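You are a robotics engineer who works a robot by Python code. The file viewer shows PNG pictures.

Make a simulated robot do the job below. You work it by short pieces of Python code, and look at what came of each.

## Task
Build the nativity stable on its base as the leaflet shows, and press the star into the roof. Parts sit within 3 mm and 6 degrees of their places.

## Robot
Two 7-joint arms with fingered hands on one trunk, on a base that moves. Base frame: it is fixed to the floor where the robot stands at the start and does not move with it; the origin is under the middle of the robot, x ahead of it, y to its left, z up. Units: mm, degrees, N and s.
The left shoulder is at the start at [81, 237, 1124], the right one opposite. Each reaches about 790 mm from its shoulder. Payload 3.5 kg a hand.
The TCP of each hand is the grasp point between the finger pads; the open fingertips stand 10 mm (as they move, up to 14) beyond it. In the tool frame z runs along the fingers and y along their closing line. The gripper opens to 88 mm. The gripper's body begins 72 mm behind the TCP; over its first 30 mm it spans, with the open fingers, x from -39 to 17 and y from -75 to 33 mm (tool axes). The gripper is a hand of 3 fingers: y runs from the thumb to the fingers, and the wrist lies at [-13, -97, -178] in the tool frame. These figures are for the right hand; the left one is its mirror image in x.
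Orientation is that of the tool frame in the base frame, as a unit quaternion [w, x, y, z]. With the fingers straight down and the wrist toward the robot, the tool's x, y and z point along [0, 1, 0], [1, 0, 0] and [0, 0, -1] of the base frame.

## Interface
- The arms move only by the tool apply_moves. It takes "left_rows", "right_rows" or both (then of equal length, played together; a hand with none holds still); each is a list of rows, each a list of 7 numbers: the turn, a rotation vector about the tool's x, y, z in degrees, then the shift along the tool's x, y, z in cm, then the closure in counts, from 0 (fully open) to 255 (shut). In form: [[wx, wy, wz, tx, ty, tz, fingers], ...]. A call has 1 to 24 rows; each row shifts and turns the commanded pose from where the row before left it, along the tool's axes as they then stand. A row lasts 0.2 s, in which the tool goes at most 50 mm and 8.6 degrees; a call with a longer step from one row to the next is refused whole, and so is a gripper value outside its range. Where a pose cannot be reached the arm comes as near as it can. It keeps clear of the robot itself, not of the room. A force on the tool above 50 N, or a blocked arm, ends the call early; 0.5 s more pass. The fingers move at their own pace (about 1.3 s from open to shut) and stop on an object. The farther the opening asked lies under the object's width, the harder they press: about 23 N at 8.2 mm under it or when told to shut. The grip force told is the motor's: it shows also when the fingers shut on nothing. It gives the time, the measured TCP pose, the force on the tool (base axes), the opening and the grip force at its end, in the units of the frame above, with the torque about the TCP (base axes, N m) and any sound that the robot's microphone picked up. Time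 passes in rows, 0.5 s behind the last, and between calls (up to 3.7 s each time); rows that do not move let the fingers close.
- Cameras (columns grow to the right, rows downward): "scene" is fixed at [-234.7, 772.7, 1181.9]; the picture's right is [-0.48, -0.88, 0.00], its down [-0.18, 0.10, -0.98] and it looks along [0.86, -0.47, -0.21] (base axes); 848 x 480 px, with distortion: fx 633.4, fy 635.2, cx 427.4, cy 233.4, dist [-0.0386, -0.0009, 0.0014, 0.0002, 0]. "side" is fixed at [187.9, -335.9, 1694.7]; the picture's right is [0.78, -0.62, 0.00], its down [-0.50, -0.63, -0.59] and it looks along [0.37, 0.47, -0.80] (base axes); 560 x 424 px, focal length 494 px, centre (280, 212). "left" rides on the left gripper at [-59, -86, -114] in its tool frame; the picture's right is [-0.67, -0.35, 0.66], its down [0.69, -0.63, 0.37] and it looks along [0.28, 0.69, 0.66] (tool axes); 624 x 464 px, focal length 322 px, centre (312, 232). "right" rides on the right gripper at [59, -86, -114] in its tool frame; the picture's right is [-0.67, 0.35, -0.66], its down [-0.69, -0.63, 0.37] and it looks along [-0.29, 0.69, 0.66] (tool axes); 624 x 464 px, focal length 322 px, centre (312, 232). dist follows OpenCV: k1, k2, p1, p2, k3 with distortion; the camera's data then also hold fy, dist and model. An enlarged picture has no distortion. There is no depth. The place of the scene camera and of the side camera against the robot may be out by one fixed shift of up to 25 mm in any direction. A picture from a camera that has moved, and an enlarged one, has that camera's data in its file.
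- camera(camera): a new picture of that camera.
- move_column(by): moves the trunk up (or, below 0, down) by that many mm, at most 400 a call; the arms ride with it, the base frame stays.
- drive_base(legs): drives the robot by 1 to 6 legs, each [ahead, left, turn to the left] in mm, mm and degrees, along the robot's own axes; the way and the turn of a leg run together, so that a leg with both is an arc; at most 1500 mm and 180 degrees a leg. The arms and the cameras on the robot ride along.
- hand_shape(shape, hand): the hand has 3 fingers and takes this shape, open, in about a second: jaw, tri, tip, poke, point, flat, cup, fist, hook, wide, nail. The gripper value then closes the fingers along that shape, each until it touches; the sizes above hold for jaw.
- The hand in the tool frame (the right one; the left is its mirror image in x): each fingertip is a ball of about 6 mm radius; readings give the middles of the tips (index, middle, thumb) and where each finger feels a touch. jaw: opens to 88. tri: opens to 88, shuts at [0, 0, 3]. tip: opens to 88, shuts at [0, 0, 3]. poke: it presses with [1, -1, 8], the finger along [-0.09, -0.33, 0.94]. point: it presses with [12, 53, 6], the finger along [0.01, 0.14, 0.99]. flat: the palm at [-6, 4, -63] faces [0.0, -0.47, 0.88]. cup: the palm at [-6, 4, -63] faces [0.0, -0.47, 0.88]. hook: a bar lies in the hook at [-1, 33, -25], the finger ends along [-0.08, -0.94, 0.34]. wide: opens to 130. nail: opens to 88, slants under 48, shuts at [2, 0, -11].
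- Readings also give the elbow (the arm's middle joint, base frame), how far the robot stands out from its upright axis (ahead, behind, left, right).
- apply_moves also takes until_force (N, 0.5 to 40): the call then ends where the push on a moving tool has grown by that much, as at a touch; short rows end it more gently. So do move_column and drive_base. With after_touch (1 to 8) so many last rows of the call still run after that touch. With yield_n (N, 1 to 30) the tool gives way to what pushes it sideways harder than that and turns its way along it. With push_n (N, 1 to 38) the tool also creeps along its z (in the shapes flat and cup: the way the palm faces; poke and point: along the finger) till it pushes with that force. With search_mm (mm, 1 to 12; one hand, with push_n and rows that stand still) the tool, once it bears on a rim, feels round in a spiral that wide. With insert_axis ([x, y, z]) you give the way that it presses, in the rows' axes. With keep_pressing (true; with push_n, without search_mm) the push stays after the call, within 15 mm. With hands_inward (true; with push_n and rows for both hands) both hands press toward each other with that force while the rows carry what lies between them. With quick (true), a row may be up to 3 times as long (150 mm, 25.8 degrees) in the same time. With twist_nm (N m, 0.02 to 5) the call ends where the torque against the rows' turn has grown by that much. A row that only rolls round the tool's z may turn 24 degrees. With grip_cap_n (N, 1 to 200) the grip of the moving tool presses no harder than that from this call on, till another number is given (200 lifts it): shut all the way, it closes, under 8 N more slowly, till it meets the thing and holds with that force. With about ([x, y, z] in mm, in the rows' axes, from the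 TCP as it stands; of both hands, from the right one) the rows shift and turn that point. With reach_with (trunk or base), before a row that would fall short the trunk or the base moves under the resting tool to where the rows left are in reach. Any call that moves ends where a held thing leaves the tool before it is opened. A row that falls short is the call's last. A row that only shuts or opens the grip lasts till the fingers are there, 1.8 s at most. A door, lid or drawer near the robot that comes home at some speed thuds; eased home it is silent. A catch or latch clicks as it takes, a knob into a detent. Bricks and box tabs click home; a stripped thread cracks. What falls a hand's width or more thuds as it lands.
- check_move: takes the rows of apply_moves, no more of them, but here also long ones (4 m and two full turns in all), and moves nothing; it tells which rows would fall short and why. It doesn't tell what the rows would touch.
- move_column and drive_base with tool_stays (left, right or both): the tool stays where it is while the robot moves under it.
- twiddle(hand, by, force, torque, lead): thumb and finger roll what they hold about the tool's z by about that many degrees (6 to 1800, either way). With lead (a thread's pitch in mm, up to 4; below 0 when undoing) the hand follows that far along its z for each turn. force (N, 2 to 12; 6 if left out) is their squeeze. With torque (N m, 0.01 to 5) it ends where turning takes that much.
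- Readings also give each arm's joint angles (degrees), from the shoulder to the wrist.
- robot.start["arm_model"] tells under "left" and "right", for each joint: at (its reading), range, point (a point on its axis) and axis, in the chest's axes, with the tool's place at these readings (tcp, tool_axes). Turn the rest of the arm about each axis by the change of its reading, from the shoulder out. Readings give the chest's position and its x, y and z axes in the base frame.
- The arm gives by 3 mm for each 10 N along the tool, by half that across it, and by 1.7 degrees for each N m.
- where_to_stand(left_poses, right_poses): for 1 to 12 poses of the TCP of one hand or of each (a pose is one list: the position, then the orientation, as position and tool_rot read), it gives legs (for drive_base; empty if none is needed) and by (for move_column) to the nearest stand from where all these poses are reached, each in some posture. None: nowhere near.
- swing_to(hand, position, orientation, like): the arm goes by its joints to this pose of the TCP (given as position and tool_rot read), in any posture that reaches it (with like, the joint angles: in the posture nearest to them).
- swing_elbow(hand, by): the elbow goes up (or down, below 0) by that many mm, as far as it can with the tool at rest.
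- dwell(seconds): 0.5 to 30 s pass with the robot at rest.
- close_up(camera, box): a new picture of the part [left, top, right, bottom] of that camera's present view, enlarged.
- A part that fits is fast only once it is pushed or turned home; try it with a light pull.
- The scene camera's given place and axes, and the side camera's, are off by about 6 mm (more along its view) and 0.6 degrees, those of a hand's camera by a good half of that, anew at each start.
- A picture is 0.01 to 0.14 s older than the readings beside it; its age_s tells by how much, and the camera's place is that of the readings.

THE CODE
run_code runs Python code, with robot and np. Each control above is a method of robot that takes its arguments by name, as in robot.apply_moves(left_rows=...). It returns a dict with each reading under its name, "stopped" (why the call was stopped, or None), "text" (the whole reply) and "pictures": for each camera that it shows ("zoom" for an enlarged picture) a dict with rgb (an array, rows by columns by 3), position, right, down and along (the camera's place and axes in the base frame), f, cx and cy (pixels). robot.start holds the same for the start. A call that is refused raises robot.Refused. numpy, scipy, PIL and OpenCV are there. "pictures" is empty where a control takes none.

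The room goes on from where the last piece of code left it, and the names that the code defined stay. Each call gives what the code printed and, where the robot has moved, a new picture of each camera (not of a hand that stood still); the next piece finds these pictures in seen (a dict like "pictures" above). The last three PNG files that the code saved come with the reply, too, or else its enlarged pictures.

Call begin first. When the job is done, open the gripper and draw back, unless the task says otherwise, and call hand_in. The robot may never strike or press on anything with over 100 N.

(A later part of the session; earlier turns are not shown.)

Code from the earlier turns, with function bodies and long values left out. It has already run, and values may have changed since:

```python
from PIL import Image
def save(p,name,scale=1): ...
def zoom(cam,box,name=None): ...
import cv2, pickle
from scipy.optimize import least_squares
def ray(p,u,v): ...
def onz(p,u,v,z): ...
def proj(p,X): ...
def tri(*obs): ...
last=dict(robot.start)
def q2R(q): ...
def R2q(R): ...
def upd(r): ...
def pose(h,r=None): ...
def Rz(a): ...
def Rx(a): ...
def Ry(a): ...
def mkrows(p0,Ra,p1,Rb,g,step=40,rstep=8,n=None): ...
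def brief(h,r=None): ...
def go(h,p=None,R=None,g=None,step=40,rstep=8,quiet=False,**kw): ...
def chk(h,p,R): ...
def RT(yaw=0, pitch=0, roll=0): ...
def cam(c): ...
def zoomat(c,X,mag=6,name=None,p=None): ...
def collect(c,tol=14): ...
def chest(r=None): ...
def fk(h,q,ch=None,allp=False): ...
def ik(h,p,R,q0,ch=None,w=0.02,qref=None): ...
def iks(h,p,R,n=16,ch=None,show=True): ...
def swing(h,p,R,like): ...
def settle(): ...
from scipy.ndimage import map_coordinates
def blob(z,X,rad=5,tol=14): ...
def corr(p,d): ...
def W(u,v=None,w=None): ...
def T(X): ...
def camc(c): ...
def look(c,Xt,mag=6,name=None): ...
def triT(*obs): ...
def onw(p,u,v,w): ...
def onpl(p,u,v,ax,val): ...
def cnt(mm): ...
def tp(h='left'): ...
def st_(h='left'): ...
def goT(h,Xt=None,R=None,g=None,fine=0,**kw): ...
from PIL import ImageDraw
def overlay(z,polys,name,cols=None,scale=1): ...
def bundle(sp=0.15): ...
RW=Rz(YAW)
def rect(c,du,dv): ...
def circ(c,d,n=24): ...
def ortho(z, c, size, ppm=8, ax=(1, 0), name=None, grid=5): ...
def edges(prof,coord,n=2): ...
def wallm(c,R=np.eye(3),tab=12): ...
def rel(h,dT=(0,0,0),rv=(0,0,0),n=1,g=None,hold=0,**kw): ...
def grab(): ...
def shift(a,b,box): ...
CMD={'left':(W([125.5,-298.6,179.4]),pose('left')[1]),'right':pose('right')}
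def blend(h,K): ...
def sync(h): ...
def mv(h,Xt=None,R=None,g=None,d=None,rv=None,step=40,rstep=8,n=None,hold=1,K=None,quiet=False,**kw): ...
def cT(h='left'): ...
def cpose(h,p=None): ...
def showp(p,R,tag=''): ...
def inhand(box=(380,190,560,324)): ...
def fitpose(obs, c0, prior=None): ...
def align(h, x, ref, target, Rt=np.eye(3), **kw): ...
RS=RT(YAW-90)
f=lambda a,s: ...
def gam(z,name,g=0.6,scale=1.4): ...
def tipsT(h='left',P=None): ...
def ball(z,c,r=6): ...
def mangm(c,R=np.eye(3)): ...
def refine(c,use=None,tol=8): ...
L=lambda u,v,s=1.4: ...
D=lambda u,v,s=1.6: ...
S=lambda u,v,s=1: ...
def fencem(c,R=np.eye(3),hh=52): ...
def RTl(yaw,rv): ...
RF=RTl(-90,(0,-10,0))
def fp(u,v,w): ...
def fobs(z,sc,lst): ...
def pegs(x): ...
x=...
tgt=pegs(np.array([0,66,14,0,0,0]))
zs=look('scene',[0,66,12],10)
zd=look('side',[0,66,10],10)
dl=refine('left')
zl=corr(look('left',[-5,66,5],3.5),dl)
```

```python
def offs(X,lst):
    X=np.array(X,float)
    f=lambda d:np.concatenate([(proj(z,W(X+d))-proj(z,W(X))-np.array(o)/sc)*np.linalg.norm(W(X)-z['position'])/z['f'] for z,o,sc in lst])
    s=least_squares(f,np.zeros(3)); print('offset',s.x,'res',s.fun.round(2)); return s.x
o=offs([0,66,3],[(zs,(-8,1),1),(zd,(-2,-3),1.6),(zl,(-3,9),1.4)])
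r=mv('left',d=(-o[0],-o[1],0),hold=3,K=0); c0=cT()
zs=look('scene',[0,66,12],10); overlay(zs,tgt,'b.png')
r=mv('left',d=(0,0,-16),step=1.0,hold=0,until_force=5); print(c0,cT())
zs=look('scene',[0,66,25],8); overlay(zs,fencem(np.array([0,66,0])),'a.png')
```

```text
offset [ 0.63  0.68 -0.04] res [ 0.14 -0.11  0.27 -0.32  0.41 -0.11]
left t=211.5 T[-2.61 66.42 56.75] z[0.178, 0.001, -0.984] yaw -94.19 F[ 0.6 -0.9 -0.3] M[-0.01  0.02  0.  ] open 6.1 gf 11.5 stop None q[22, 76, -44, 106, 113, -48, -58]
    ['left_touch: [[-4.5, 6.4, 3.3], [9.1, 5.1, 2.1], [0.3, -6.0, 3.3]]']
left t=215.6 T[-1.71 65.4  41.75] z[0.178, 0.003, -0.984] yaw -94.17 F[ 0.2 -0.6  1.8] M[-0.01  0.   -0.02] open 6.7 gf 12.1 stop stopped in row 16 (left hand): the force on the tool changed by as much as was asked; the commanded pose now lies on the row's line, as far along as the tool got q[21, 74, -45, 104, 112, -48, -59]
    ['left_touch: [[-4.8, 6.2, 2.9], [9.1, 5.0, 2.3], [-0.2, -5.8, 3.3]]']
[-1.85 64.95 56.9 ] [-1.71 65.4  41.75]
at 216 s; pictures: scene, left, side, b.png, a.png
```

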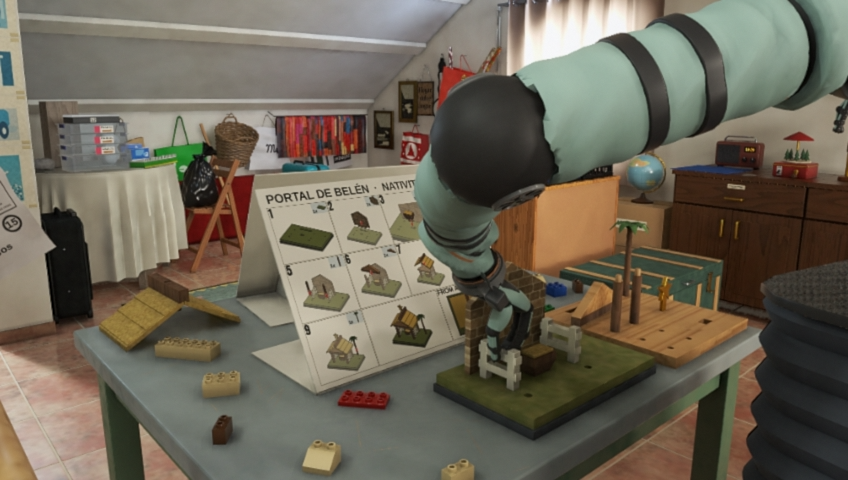

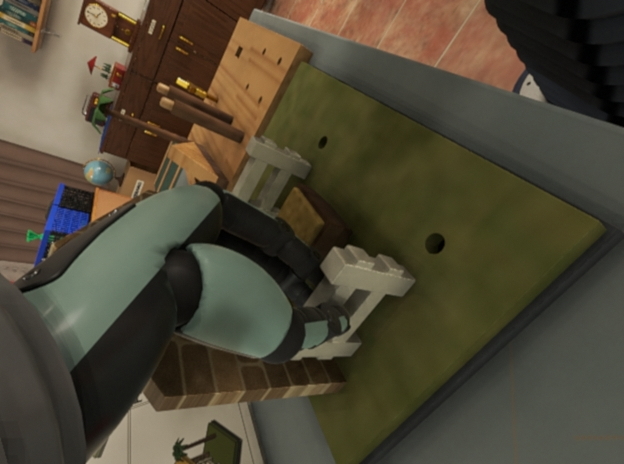

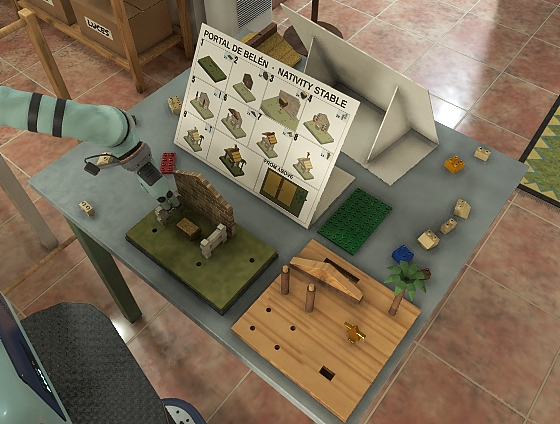

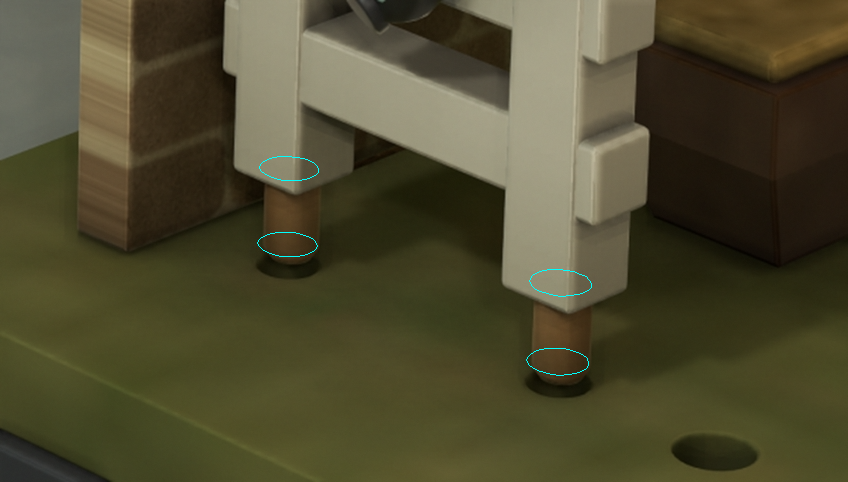

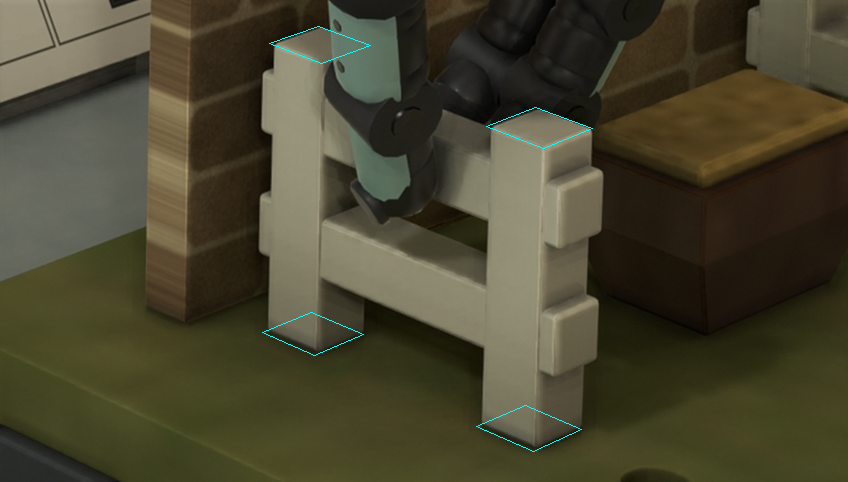

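```python
r=mv('left',d=(0,0,0.5),g=cnt(28),hold=2,K=0)
r=mv('left',d=(-4,0,30),step=8,hold=0,quiet=True)
r=mv('left',[-40,66,170],RF,step=25)
zs=look('scene',[0,20,25],4.5); overlay(zs,fencem(np.array([0,-66,0]))+fencem(np.array([0,66,0])),'c.png')
r=mv('left',[-30,-150,190],RS,g=cnt(36),hold=0,quiet=True)
r=mv('left',[14,-240,170],RS,quiet=True)
r=mv('left',[14,-240,125],RS,step=15,hold=2)
def postm(c,R=np.eye(3)):
    return [a@R.T+np.array(c,float) for a in (circ([0,0,0],16),circ([0,0,86],16),circ([0,0,95],10))]
zs=look('scene',[15,-270,50],6); overlay(zs,postm([15,-240,-8])+postm([15,-300,-8]),'a.png',scale=1.2)
zl=look('left',[15,-260,50],2); overlay(zl,postm([15,-240,-8])+postm([15,-300,-8]),'b.png',scale=1.4)
showp(*cpose('left'),'cam'); showp(*CMD['left'],'cmd')
```

```text
left t=217.3 T[-2.2  65.51 41.75] z[0.178, 0.001, -0.984] yaw -94.19 F[ 0.5 -0.4  0.6] M[0.03 0.02 0.03] open 27.4 gf 0.0 stop None q[21, 74, -45, 104, 112, -48, -59]
left t=220.2 T[-39.8   66.63 170.65] z[0.168, -0.005, -0.986] yaw -90.24 F[-0.6 -0.5  0. ] M[-0.03  0.04  0.  ] open 27.4 gf 0.0 stop None q[18, 96, -35, 125, 121, -43, -48]
left t=224.1 T[  14.2  -242.32  125.05] z[-0.002, -0.002, -1.0] yaw -89.93 F[ 0.7 -0.2 -0.7] M[ 0.01  0.02 -0.01] open 34.4 gf 0.1 stop None q[59, 37, -60, 92, 94, -65, -1]
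cam [  15.25 -242.47  125.31] [-0.001, -0.0013, -1.0] yaw -89.85
cmd [  14.03 -240.35  125.01] [-0.0003, -0.0003, -1.0] yaw -89.99
at 224 s; pictures: scene, left, side, c.png, a.png, b.png
```

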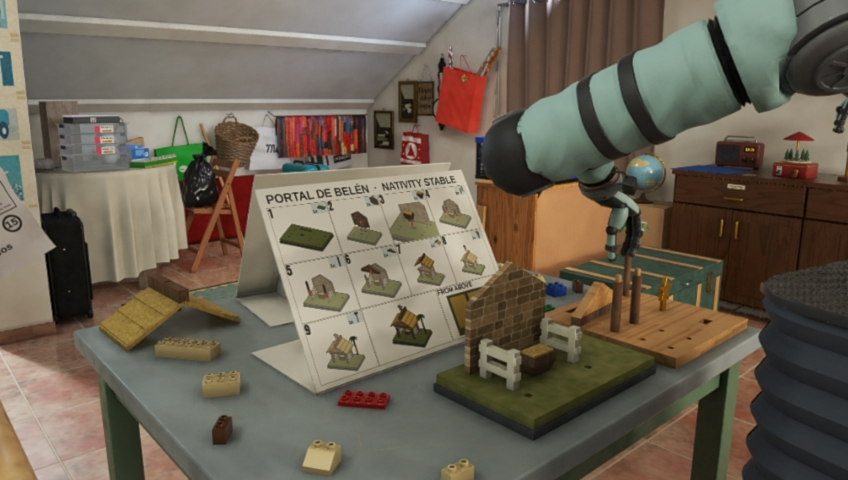

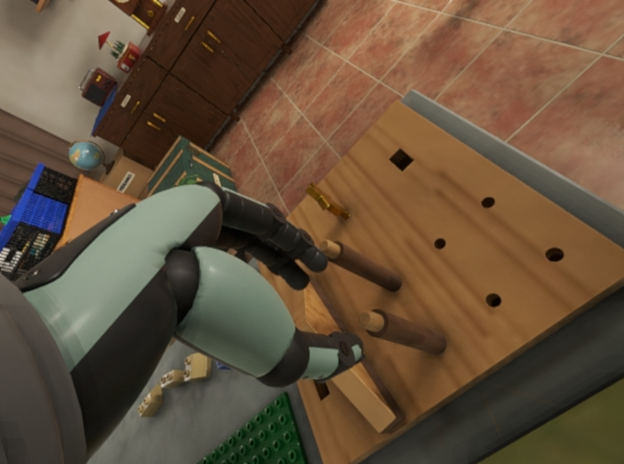

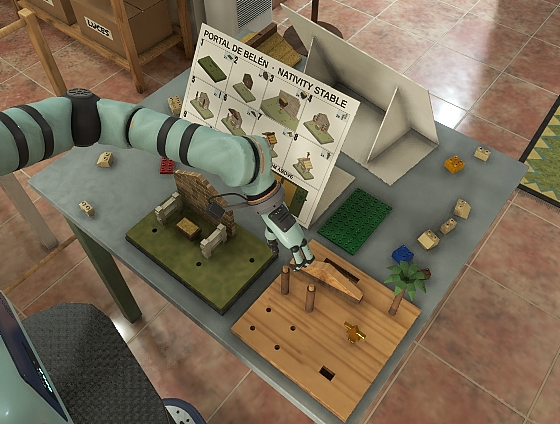

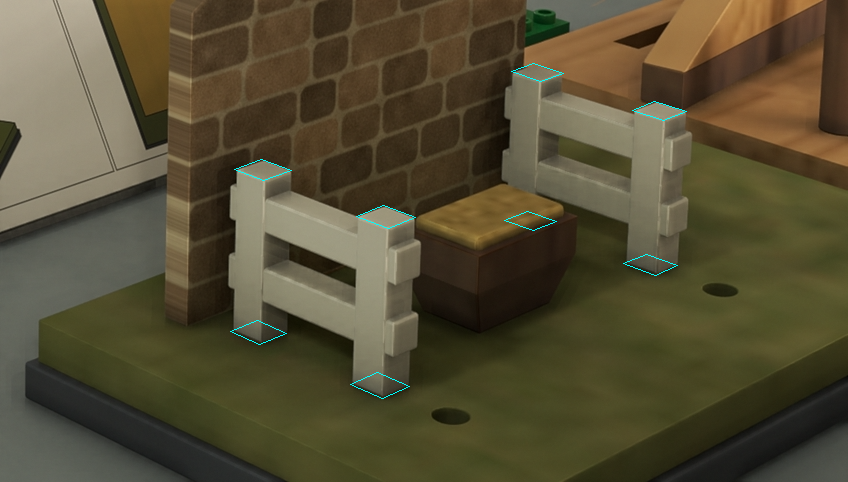

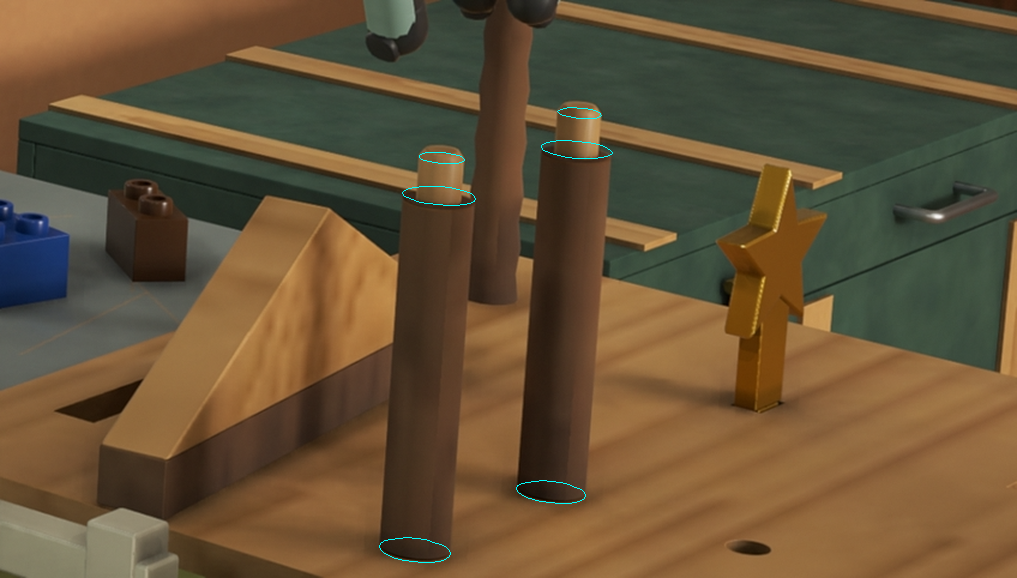

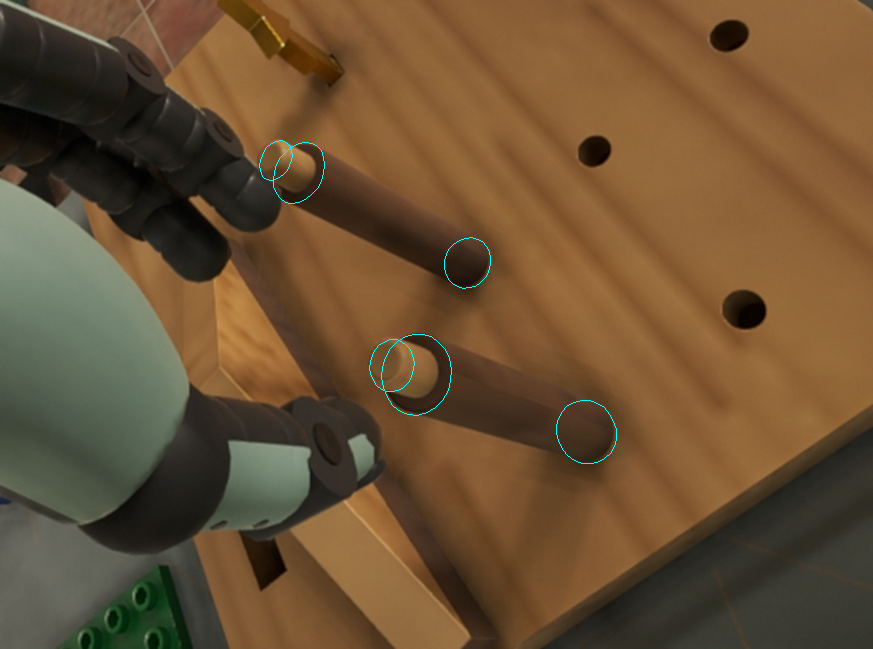

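```python
def fuse(h='left'):
    pc,Rc=cpose(h); pm,Rm=pose(h); p,R=CMD[h]
    CMD[h]=(0.45*pc+0.3*pm+0.25*p,R)
fuse()
r=mv('left',[14,-240,100],RS,step=10,K=0,quiet=True)
r=mv('left',[14,-240,72],RS,step=5,until_force=3,K=0)
r=mv('left',g=cnt(22),hold=1,K=0); showp(*cpose('left'),'cam'); print(tipsT())
zl=look('left',[15,-240,65],3); gam(zl,'a.png',0.7)
zs=look('scene',[15,-240,75],10); gam(zs,'b.png',0.7,1)
```

```text
left t=227.0 T[  13.67 -237.89   72.45] z[-0.0, -0.002, -1.0] yaw -89.93 F[ 0.   0.2 -0.1] M[-0.01  0.    0.  ] open 34.4 gf 0.0 stop None q[54, 34, -61, 87, 90, -60, -8]
left t=228.3 T[  13.6  -237.77   72.45] z[-0.002, -0.002, -1.0] yaw -89.93 F[-1.   0.4  0.2] M[0.03 0.   0.01] open 22.4 gf 0.1 stop None q[54, 34, -61, 87, 90, -60, -8]
cam [  13.14 -239.64   72.89] [-0.0008, -0.0021, -1.0] yaw -89.88
[array([   9.1, -256.4,   69.8]), array([  23.1, -257.1,   68.7]), array([  13.2, -227.2,   69.5])]
at 228 s; pictures: scene, left, side, a.png, b.png
```

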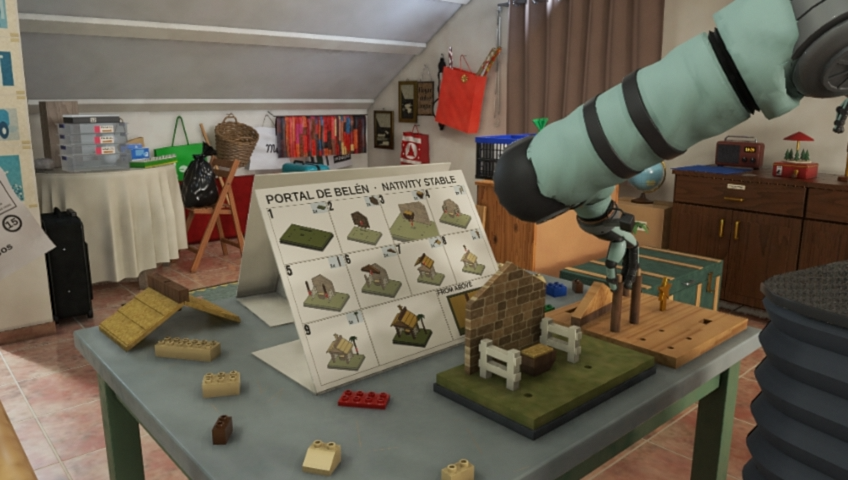

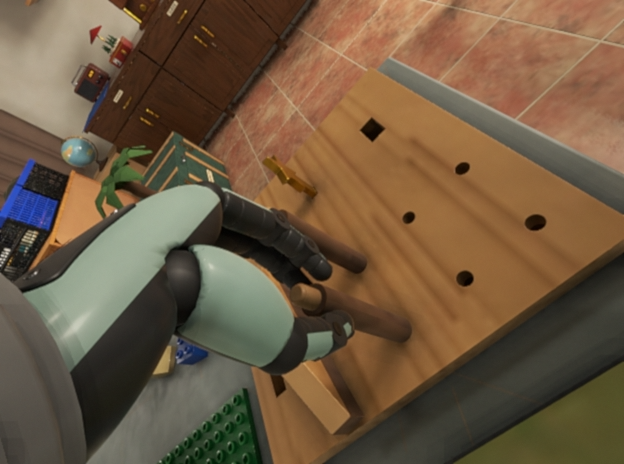

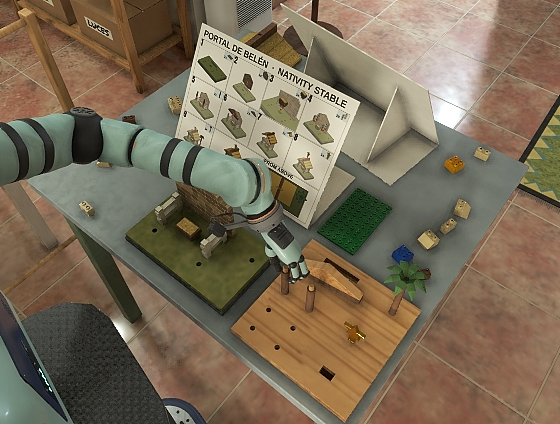

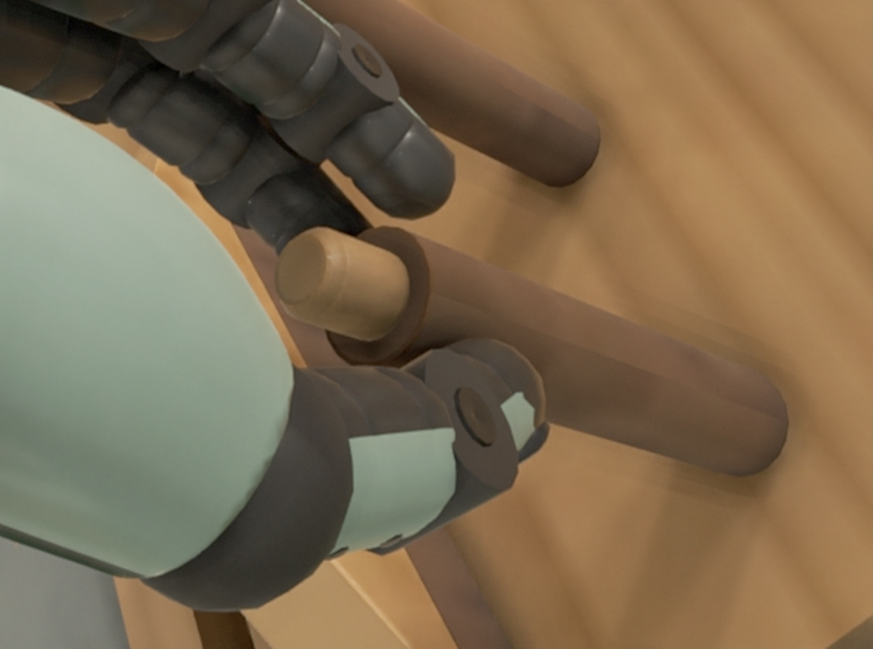

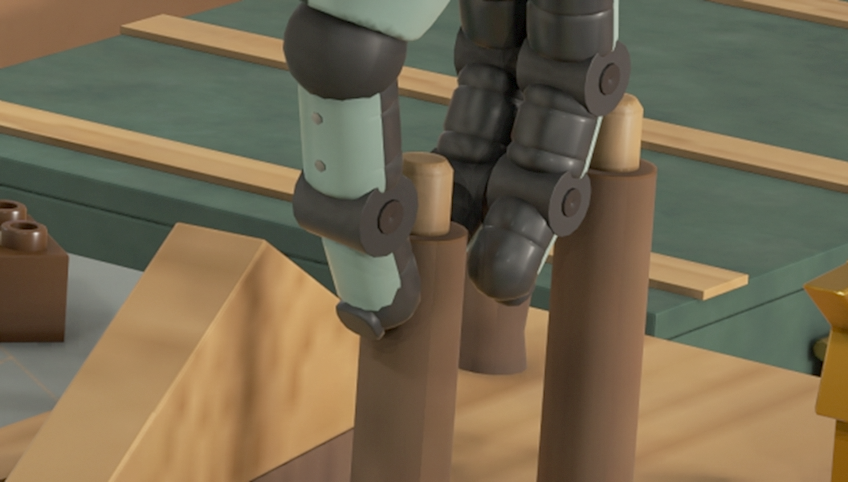

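```python
r=mv('left',d=(0.7,0.3,0),K=0,quiet=True)
r=mv('left',g=255,hold=6,K=0,grip_cap_n=12); print(last['left_fingertips'],np.array(last['left_mean force'])@RW)
box=[280,250,440,370]
i0=zoom('left',box)
r=mv('left',d=(0,0,5),step=1.5,hold=3,K=0); print(last['left_mean force'])
r=mv('left',d=(0,0,25),step=4,hold=3,K=0); print(last['left_mean force']); i2=zoom('left',box)
Image.fromarray(np.hstack([i0['rgb'],i2['rgb']])).save('a.png')
zs=look('scene',[15,-240,60],5.5); overlay(zs,postm([15,-240,22]),'b.png')
```

```text
left t=231.1 T[  13.95 -238.47   71.75] z[-0.002, -0.002, -1.0] yaw -89.93 F[-0.1 -0.2 -0.1] M[-0.03 -0.02  0.02] open 5.7 gf 11.5 stop None q[54, 34, -61, 87, 91, -60, -8]
    ['left_touch: [[-3.2, 5.7, 3.7], [7.5, 6.5, 4.0], [1.0, -6.9, 3.2]]']
[[-5.9, 8.1, 4.2], [10.0, 8.7, 3.4], [-0.4, -11.4, 2.7]] [ 0.06 -0.18  0.34]
left t=232.6 T[  14.32 -238.65   77.55] z[-0.002, -0.002, -1.0] yaw -89.93 F[-0.1  0.1 -1. ] M[-0.02  0.04 -0.01] open 6.6 gf 12.3 stop None q[55, 34, -61, 87, 91, -61, -7]
    ['left_touch: [[-2.7, 5.5, 4.7], [7.8, 6.4, 4.2], [1.8, -7.2, 2.4]]']
[0.16, -0.13, -0.35]
left t=234.7 T[  14.48 -239.3   102.15] z[-0.002, -0.002, -1.0] yaw -89.93 F[-0.6  0.6  0. ] M[ 0.01 -0.01 -0.02] open 6.6 gf 11.7 stop None q[57, 36, -60, 90, 93, -63, -4]
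    ['left_touch: [[-2.1, 6.1, 3.4], [8.1, 6.6, 4.2], [1.4, -7.4, 1.6]]']
[0.23, 0.35, 0.1]
at 235 s; pictures: scene, left, side, a.png, b.png
```

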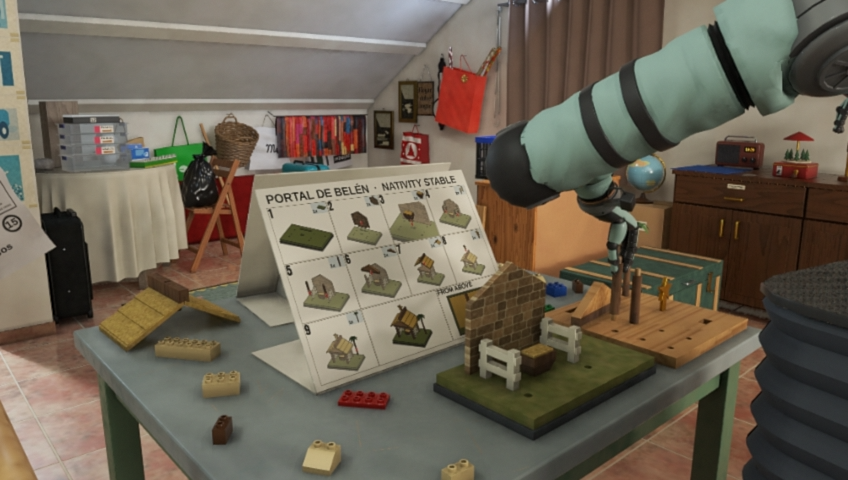

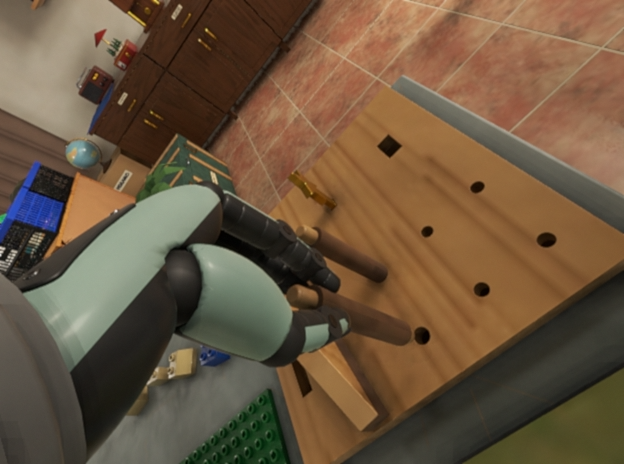

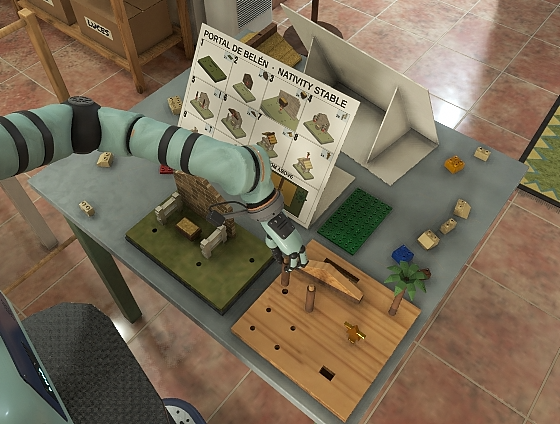

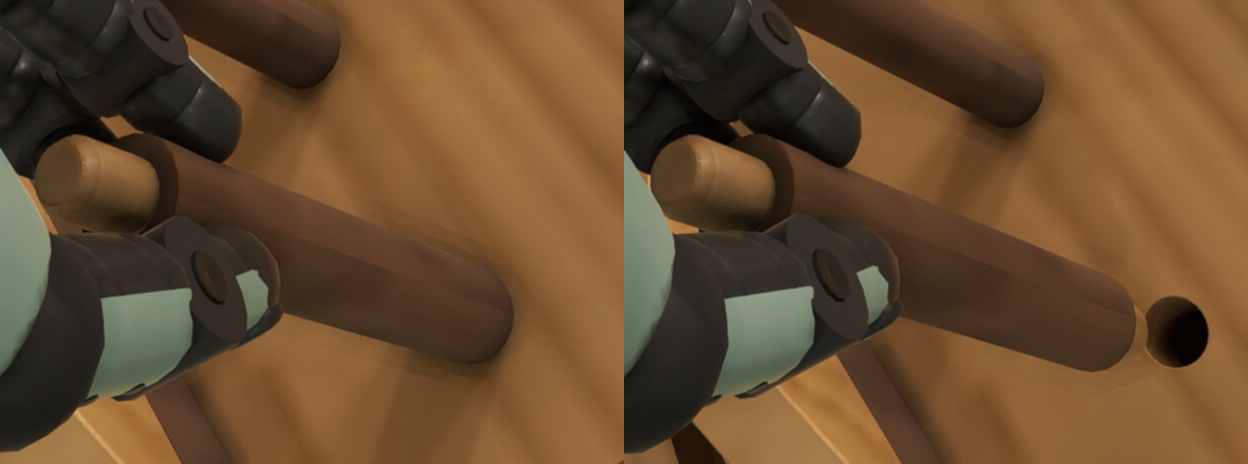

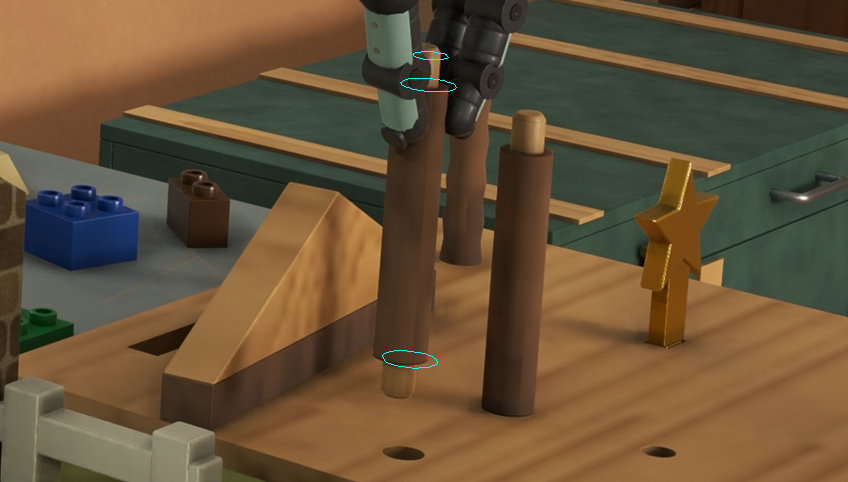

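```python
r=mv('left',[14,-239,180],step=20,hold=0,quiet=True)
r=mv('left',[-51,-200,180],step=20,hold=0,quiet=True)
r=mv('left',[-52,-66,180],step=25,hold=0,quiet=True)
r=mv('left',[-52,-66,104],RS,step=12,hold=2)
def cylfit(zs_,c0,a0,rad,srange,rng=3.0,it=4,name=None,rads=None):
    # c0 point on the axis (T frame), a0 axis; zs_: list of (picture,(s0,s1))
    x=np.array([c0[0],c0[1],a0[0]/a0[2],a0[1]/a0[2],rad],float)
    def sil(x,z,s,side):
        a=np.array([x[2],x[3],1.]);a/=np.linalg.norm(a); P=np.array([x[0],x[1],c0[2]])+np.outer(s,a)
        d=P-T(z['position']); d-=np.outer(d@a,a); L=np.linalg.norm(d,axis=1,keepdims=True); d/=L
        n=np.cross(a,d)*side; r=x[4]; return P+r*(n*np.sqrt(1-(r/L)**2)-d*r/L),n
    for k in range(it):
        ob=[]
        for z,sr in zs_:
            g=cv2.GaussianBlur(z['rgb'].astype(np.float32),(0,0),1.0); g=np.log(g+15)
            g=np.dstack([g*0.6,(g[...,0]-g[...,1])*3,(g[...,1]-g[...,2])*2])
            s=np.linspace(sr[0],sr[1],25)
            for side in(-1,1):
                P,n=sil(x,z,s,side); tt=np.arange(-rng,rng+.01,0.05)
                for i in range(len(s)):
                    uv=proj(z,W(P[i]+np.outer(tt,n[i])))
                    if uv.min()<2 or uv[:,0].max()>g.shape[1]-2 or uv[:,1].max()>g.shape[0]-2: continue
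                    v=np.stack([map_coordinates(g[...,c],[uv[:,1],uv[:,0]],order=1) for c in range(g.shape[2])],1)
                    gr=np.linalg.norm(v[6:]-v[:-6],axis=1); j=np.argmax(gr)+3
                    ob.append((z,s[i],side,ray(z,*uv[j]),uv[j]))
        O=np.array([T(o[3][0]) for o in ob]);Dd=np.array([o[3][1]@RW for o in ob]);sg=np.array([o[2] for o in ob])
        def f(x):
            a=np.array([x[2],x[3],1.]);a/=np.linalg.norm(a); n=np.cross(a,Dd); n/=np.linalg.norm(n,axis=1,keepdims=True)
            return np.r_[((O-np.array([x[0],x[1],c0[2]]))*n).sum(1)*sg-x[4],(x[4]-rad)*3]
        sol=least_squares(f,x,loss='cauchy',f_scale=0.5 if k==0 else 0.15); x=sol.x; rng=max(1.0,rng*0.6)
    print('axis at w=%.1f: %s tilt deg (du,dv) %s r %.2f inl %.2f'%(c0[2],x[:2],np.degrees(x[2:4]),x[4],(np.abs(sol.fun)<0.25).mean()))
    if name:
        ims=[]
        for z,sr in zs_:
            im=Image.fromarray(z['rgb']);dr=ImageDraw.Draw(im)
            for o in ob:
                if o[0] is z: u,v=o[4]; dr.ellipse([u-1,v-1,u+1,v+1],fill=(255,0,0))
            for side in(-1,1):
                uv=proj(z,W(sil(x,z,np.array([sr[0]-15,sr[1]+15.]),side)[0])); dr.line([tuple(t) for t in uv],fill=(0,255,255))
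            ims.append(np.array(im.resize((int(im.width*440/im.height),440))))
        Image.fromarray(np.hstack(ims)).save(name)
    return x
def views(Xt,ms=6,md=6,ml=2.5,use=None):
    global zs,zd,zl
    zs=look('scene',Xt,ms); zd=look('side',Xt,md); dl=refine('left',use=use); zl=corr(look('left',Xt,ml),dl)
views([-50,-66,50])
x=cylfit([(zs,(2,55)),(zd,(2,40)),(zl,(2,50))],[-50,-64,24],[0,0,1],8,None,name='a.png')
save(zs,'b.png')
```

```text
['left_touch: [[-2.1, 5.5, 3.2], [7.6, 7.1, 4.0], [0.4, -6.6, 1.5]]']
    ['left_touch: [[-1.7, 6.5, 3.6], [7.4, 6.8, 2.8], [1.4, -7.3, 1.5]]']
    ['left_touch: [[-2.7, 5.7, 3.3], [7.6, 8.1, 3.7], [1.3, -7.4, 2.1]]']
left t=241.1 T[-51.99 -65.89 103.25] z[-0.002, -0.002, -1.0] yaw -89.93 F[ 0.3  0.  -0.2] M[ 0.02 -0.02  0.02] open 7.5 gf 12.3 stop None q[37, 67, -53, 119, 96, -56, -12]
    ['left_touch: [[-1.9, 4.5, 2.6], [7.0, 7.2, 2.6], [0.4, -7.3, 2.0]]']
refine left [] [0. 0. 0. 0. 0. 0.] res []
axis at w=24.0: [-50.47 -62.62] tilt deg (du,dv) [ 0.76 -2.49] r 7.89 inl 0.93
at 241 s; pictures: scene, left, side, a.png, b.png
```

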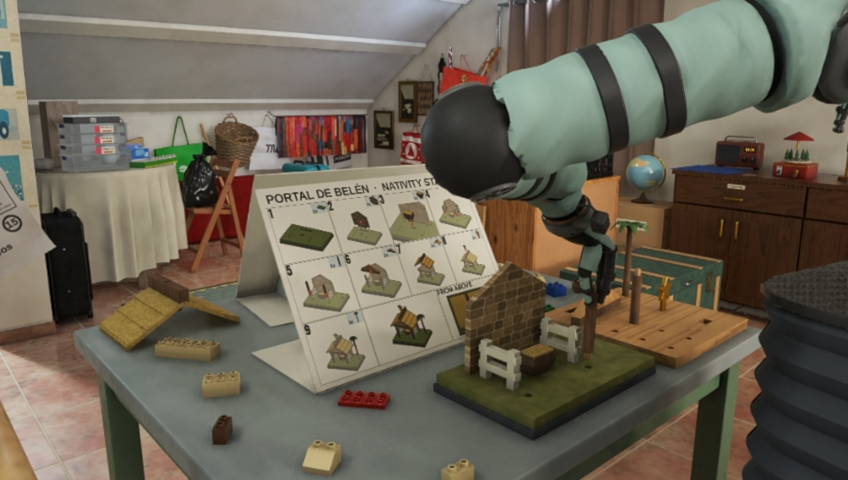

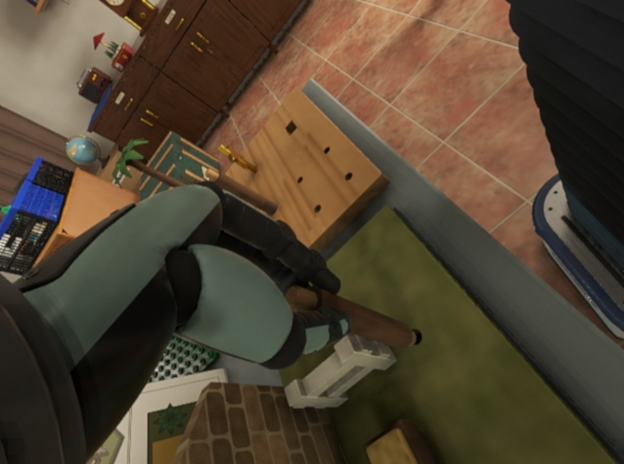

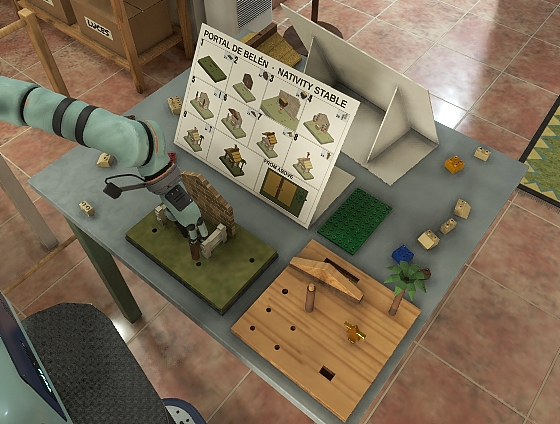

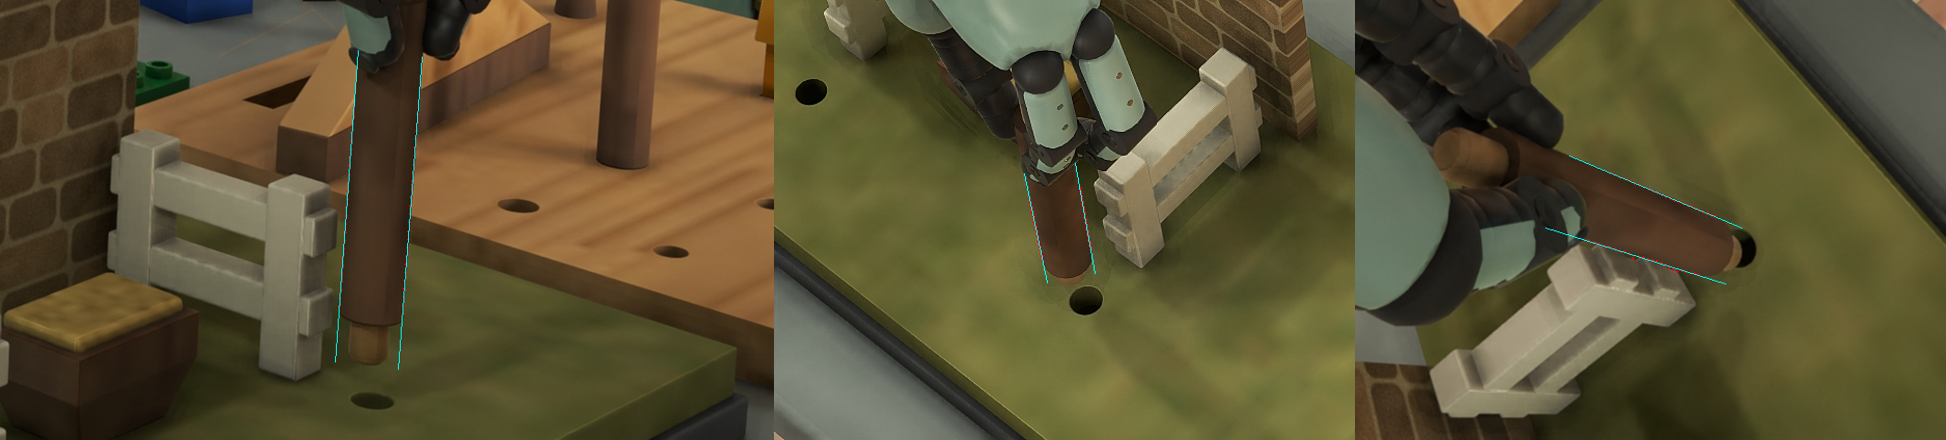

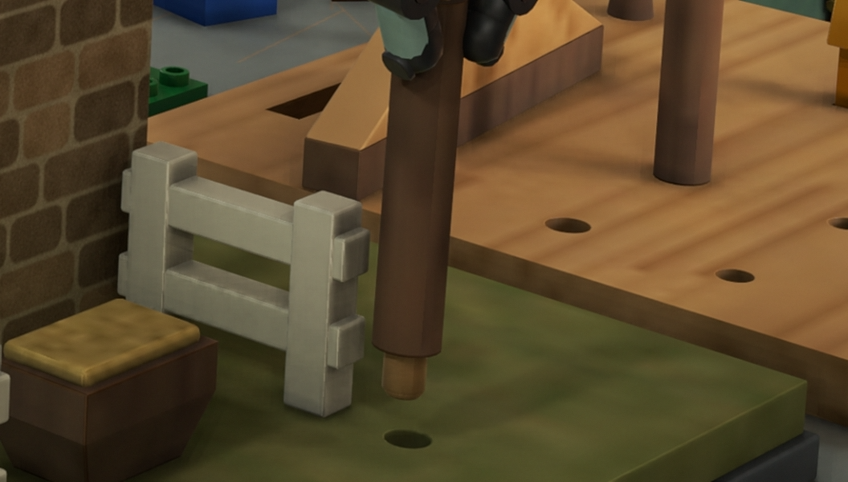

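```python
def c2p(x,w): return np.array([x[0],x[1],w,-np.degrees(x[3]),np.degrees(x[2]),0])
r=align('left',c2p(x,24),(0,0,-12),(-50,-66,3.5),step=2,hold=3,K=0)
views([-50,-66,42])
x=cylfit([(zs,(2,55)),(zd,(2,40))],[-50,-66,15.5],[0,0,1],8,None,name='a.png')
x=cylfit([(zs,(2,55)),(zd,(2,40)),(zl,(2,50))],[-50,-66,15.5],[0,0,1],8,None,name='a.png')
```

```text
left t=242.8 T[-51.92 -64.26  96.05] z[0.011, -0.046, -0.999] yaw -90.04 F[-0.3  0.1  1.1] M[-0.01 -0.01  0.  ] open 7.2 gf 12.4 stop None q[35, 67, -52, 119, 96, -52, -16]
    ['left_touch: [[-1.7, 5.1, 3.8], [8.2, 7.4, 3.3], [0.8, -8.1, 2.1]]']
refine left [] [0. 0. 0. 0. 0. 0.] res []
axis at w=15.5: [-48.25 -66.05] tilt deg (du,dv) [-0.36  0.28] r 7.85 inl 0.99
axis at w=15.5: [-48.37 -66.21] tilt deg (du,dv) [-0.25  0.36] r 7.88 inl 0.97
at 243 s; pictures: scene, left, side, a.png
```

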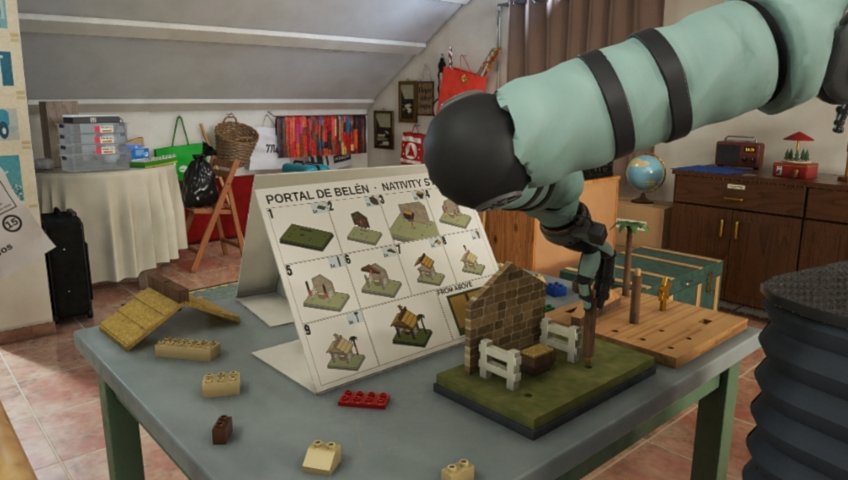

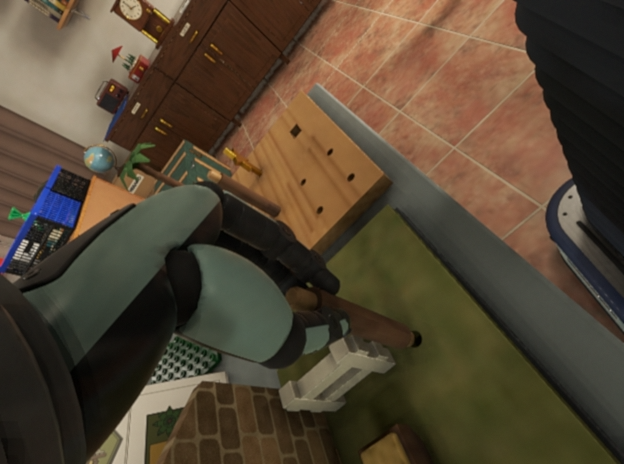

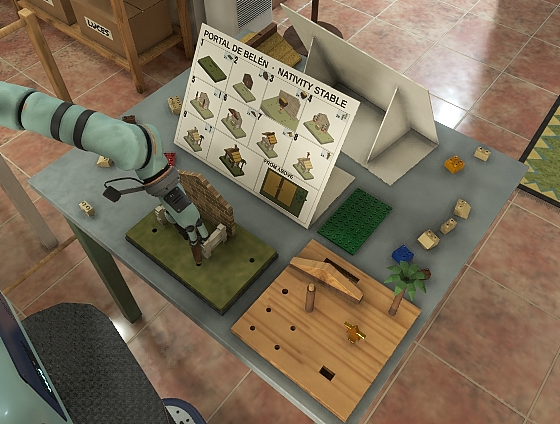

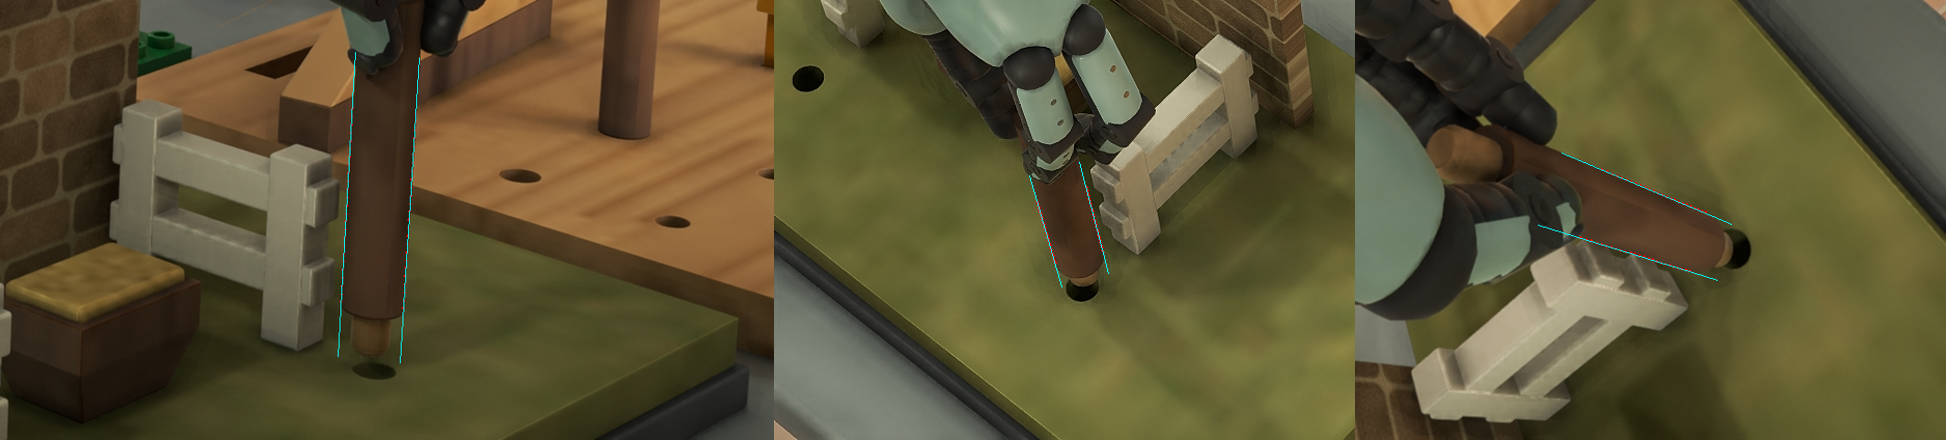

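```python
def servo_cyl(tg,w,rad=8,sr=(2,55),sr2=(2,40),tipd=12,n=4,tol=0.3):
    global zs,zd
    for i in range(n):
        Xt=[tg[0],tg[1],w+27]; zs=look('scene',Xt,6); zd=look('side',Xt,6)
        x=cylfit([(zs,sr),(zd,sr2)],[tg[0],tg[1],w],[0,0,1],rad,None,name='a.png')
        e=x[:2]-tipd*x[2:4]-np.array(tg[:2])
        if np.linalg.norm(e)<tol or i==n-1: break
        mv('left',d=(-e[0]*0.85,-e[1]*0.85,0),hold=3,K=0,quiet=True)
    return e
e=servo_cyl([-50,-66],15.5); print(e)
if np.linalg.norm(e)<0.7:
    c0=cT(); r=mv('left',d=(0,0,-18),step=1.0,hold=0,until_force=5); print(c0,cT())
    zs=look('scene',[-50,-66,42],6); overlay(zs,postm([-50,-66,0]),'b.png')
```

```text
axis at w=15.5: [-48.25 -66.  ] tilt deg (du,dv) [-0.35  0.26] r 7.84 inl 0.98
    ['left_touch: [[-1.6, 5.3, 3.5], [7.2, 6.6, 3.4], [0.2, -8.2, 2.9]]']
axis at w=15.5: [-50.43 -65.92] tilt deg (du,dv) [-0.38  0.32] r 7.85 inl 0.98
    ['left_touch: [[-2.2, 4.4, 2.7], [8.3, 6.4, 3.1], [2.3, -8.0, 2.2]]']
axis at w=15.5: [-50.36 -66.12] tilt deg (du,dv) [-0.31  0.33] r 7.85 inl 0.99
    ['left_touch: [[-2.0, 4.9, 3.1], [7.8, 7.3, 3.0], [1.9, -8.5, 1.5]]']
axis at w=15.5: [-50.34 -66.26] tilt deg (du,dv) [-0.32  0.51] r 7.85 inl 0.98
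[-0.28 -0.36]
left t=249.3 T[-53.17 -65.21  77.55] z[0.011, -0.046, -0.999] yaw -90.04 F[-0.2  0.8  3.6] M[-0.01  0.02 -0.01] open 7.5 gf 11.6 stop None q[33, 65, -53, 117, 94, -51, -18]
    ['left_touch: [[-2.5, 5.4, 3.0], [8.9, 6.8, 3.4], [2.0, -6.4, 2.0]]']
[-53.59 -65.69  95.43] [-53.53 -65.62  77.45]
at 249 s; pictures: scene, left, side, a.png, b.png
```

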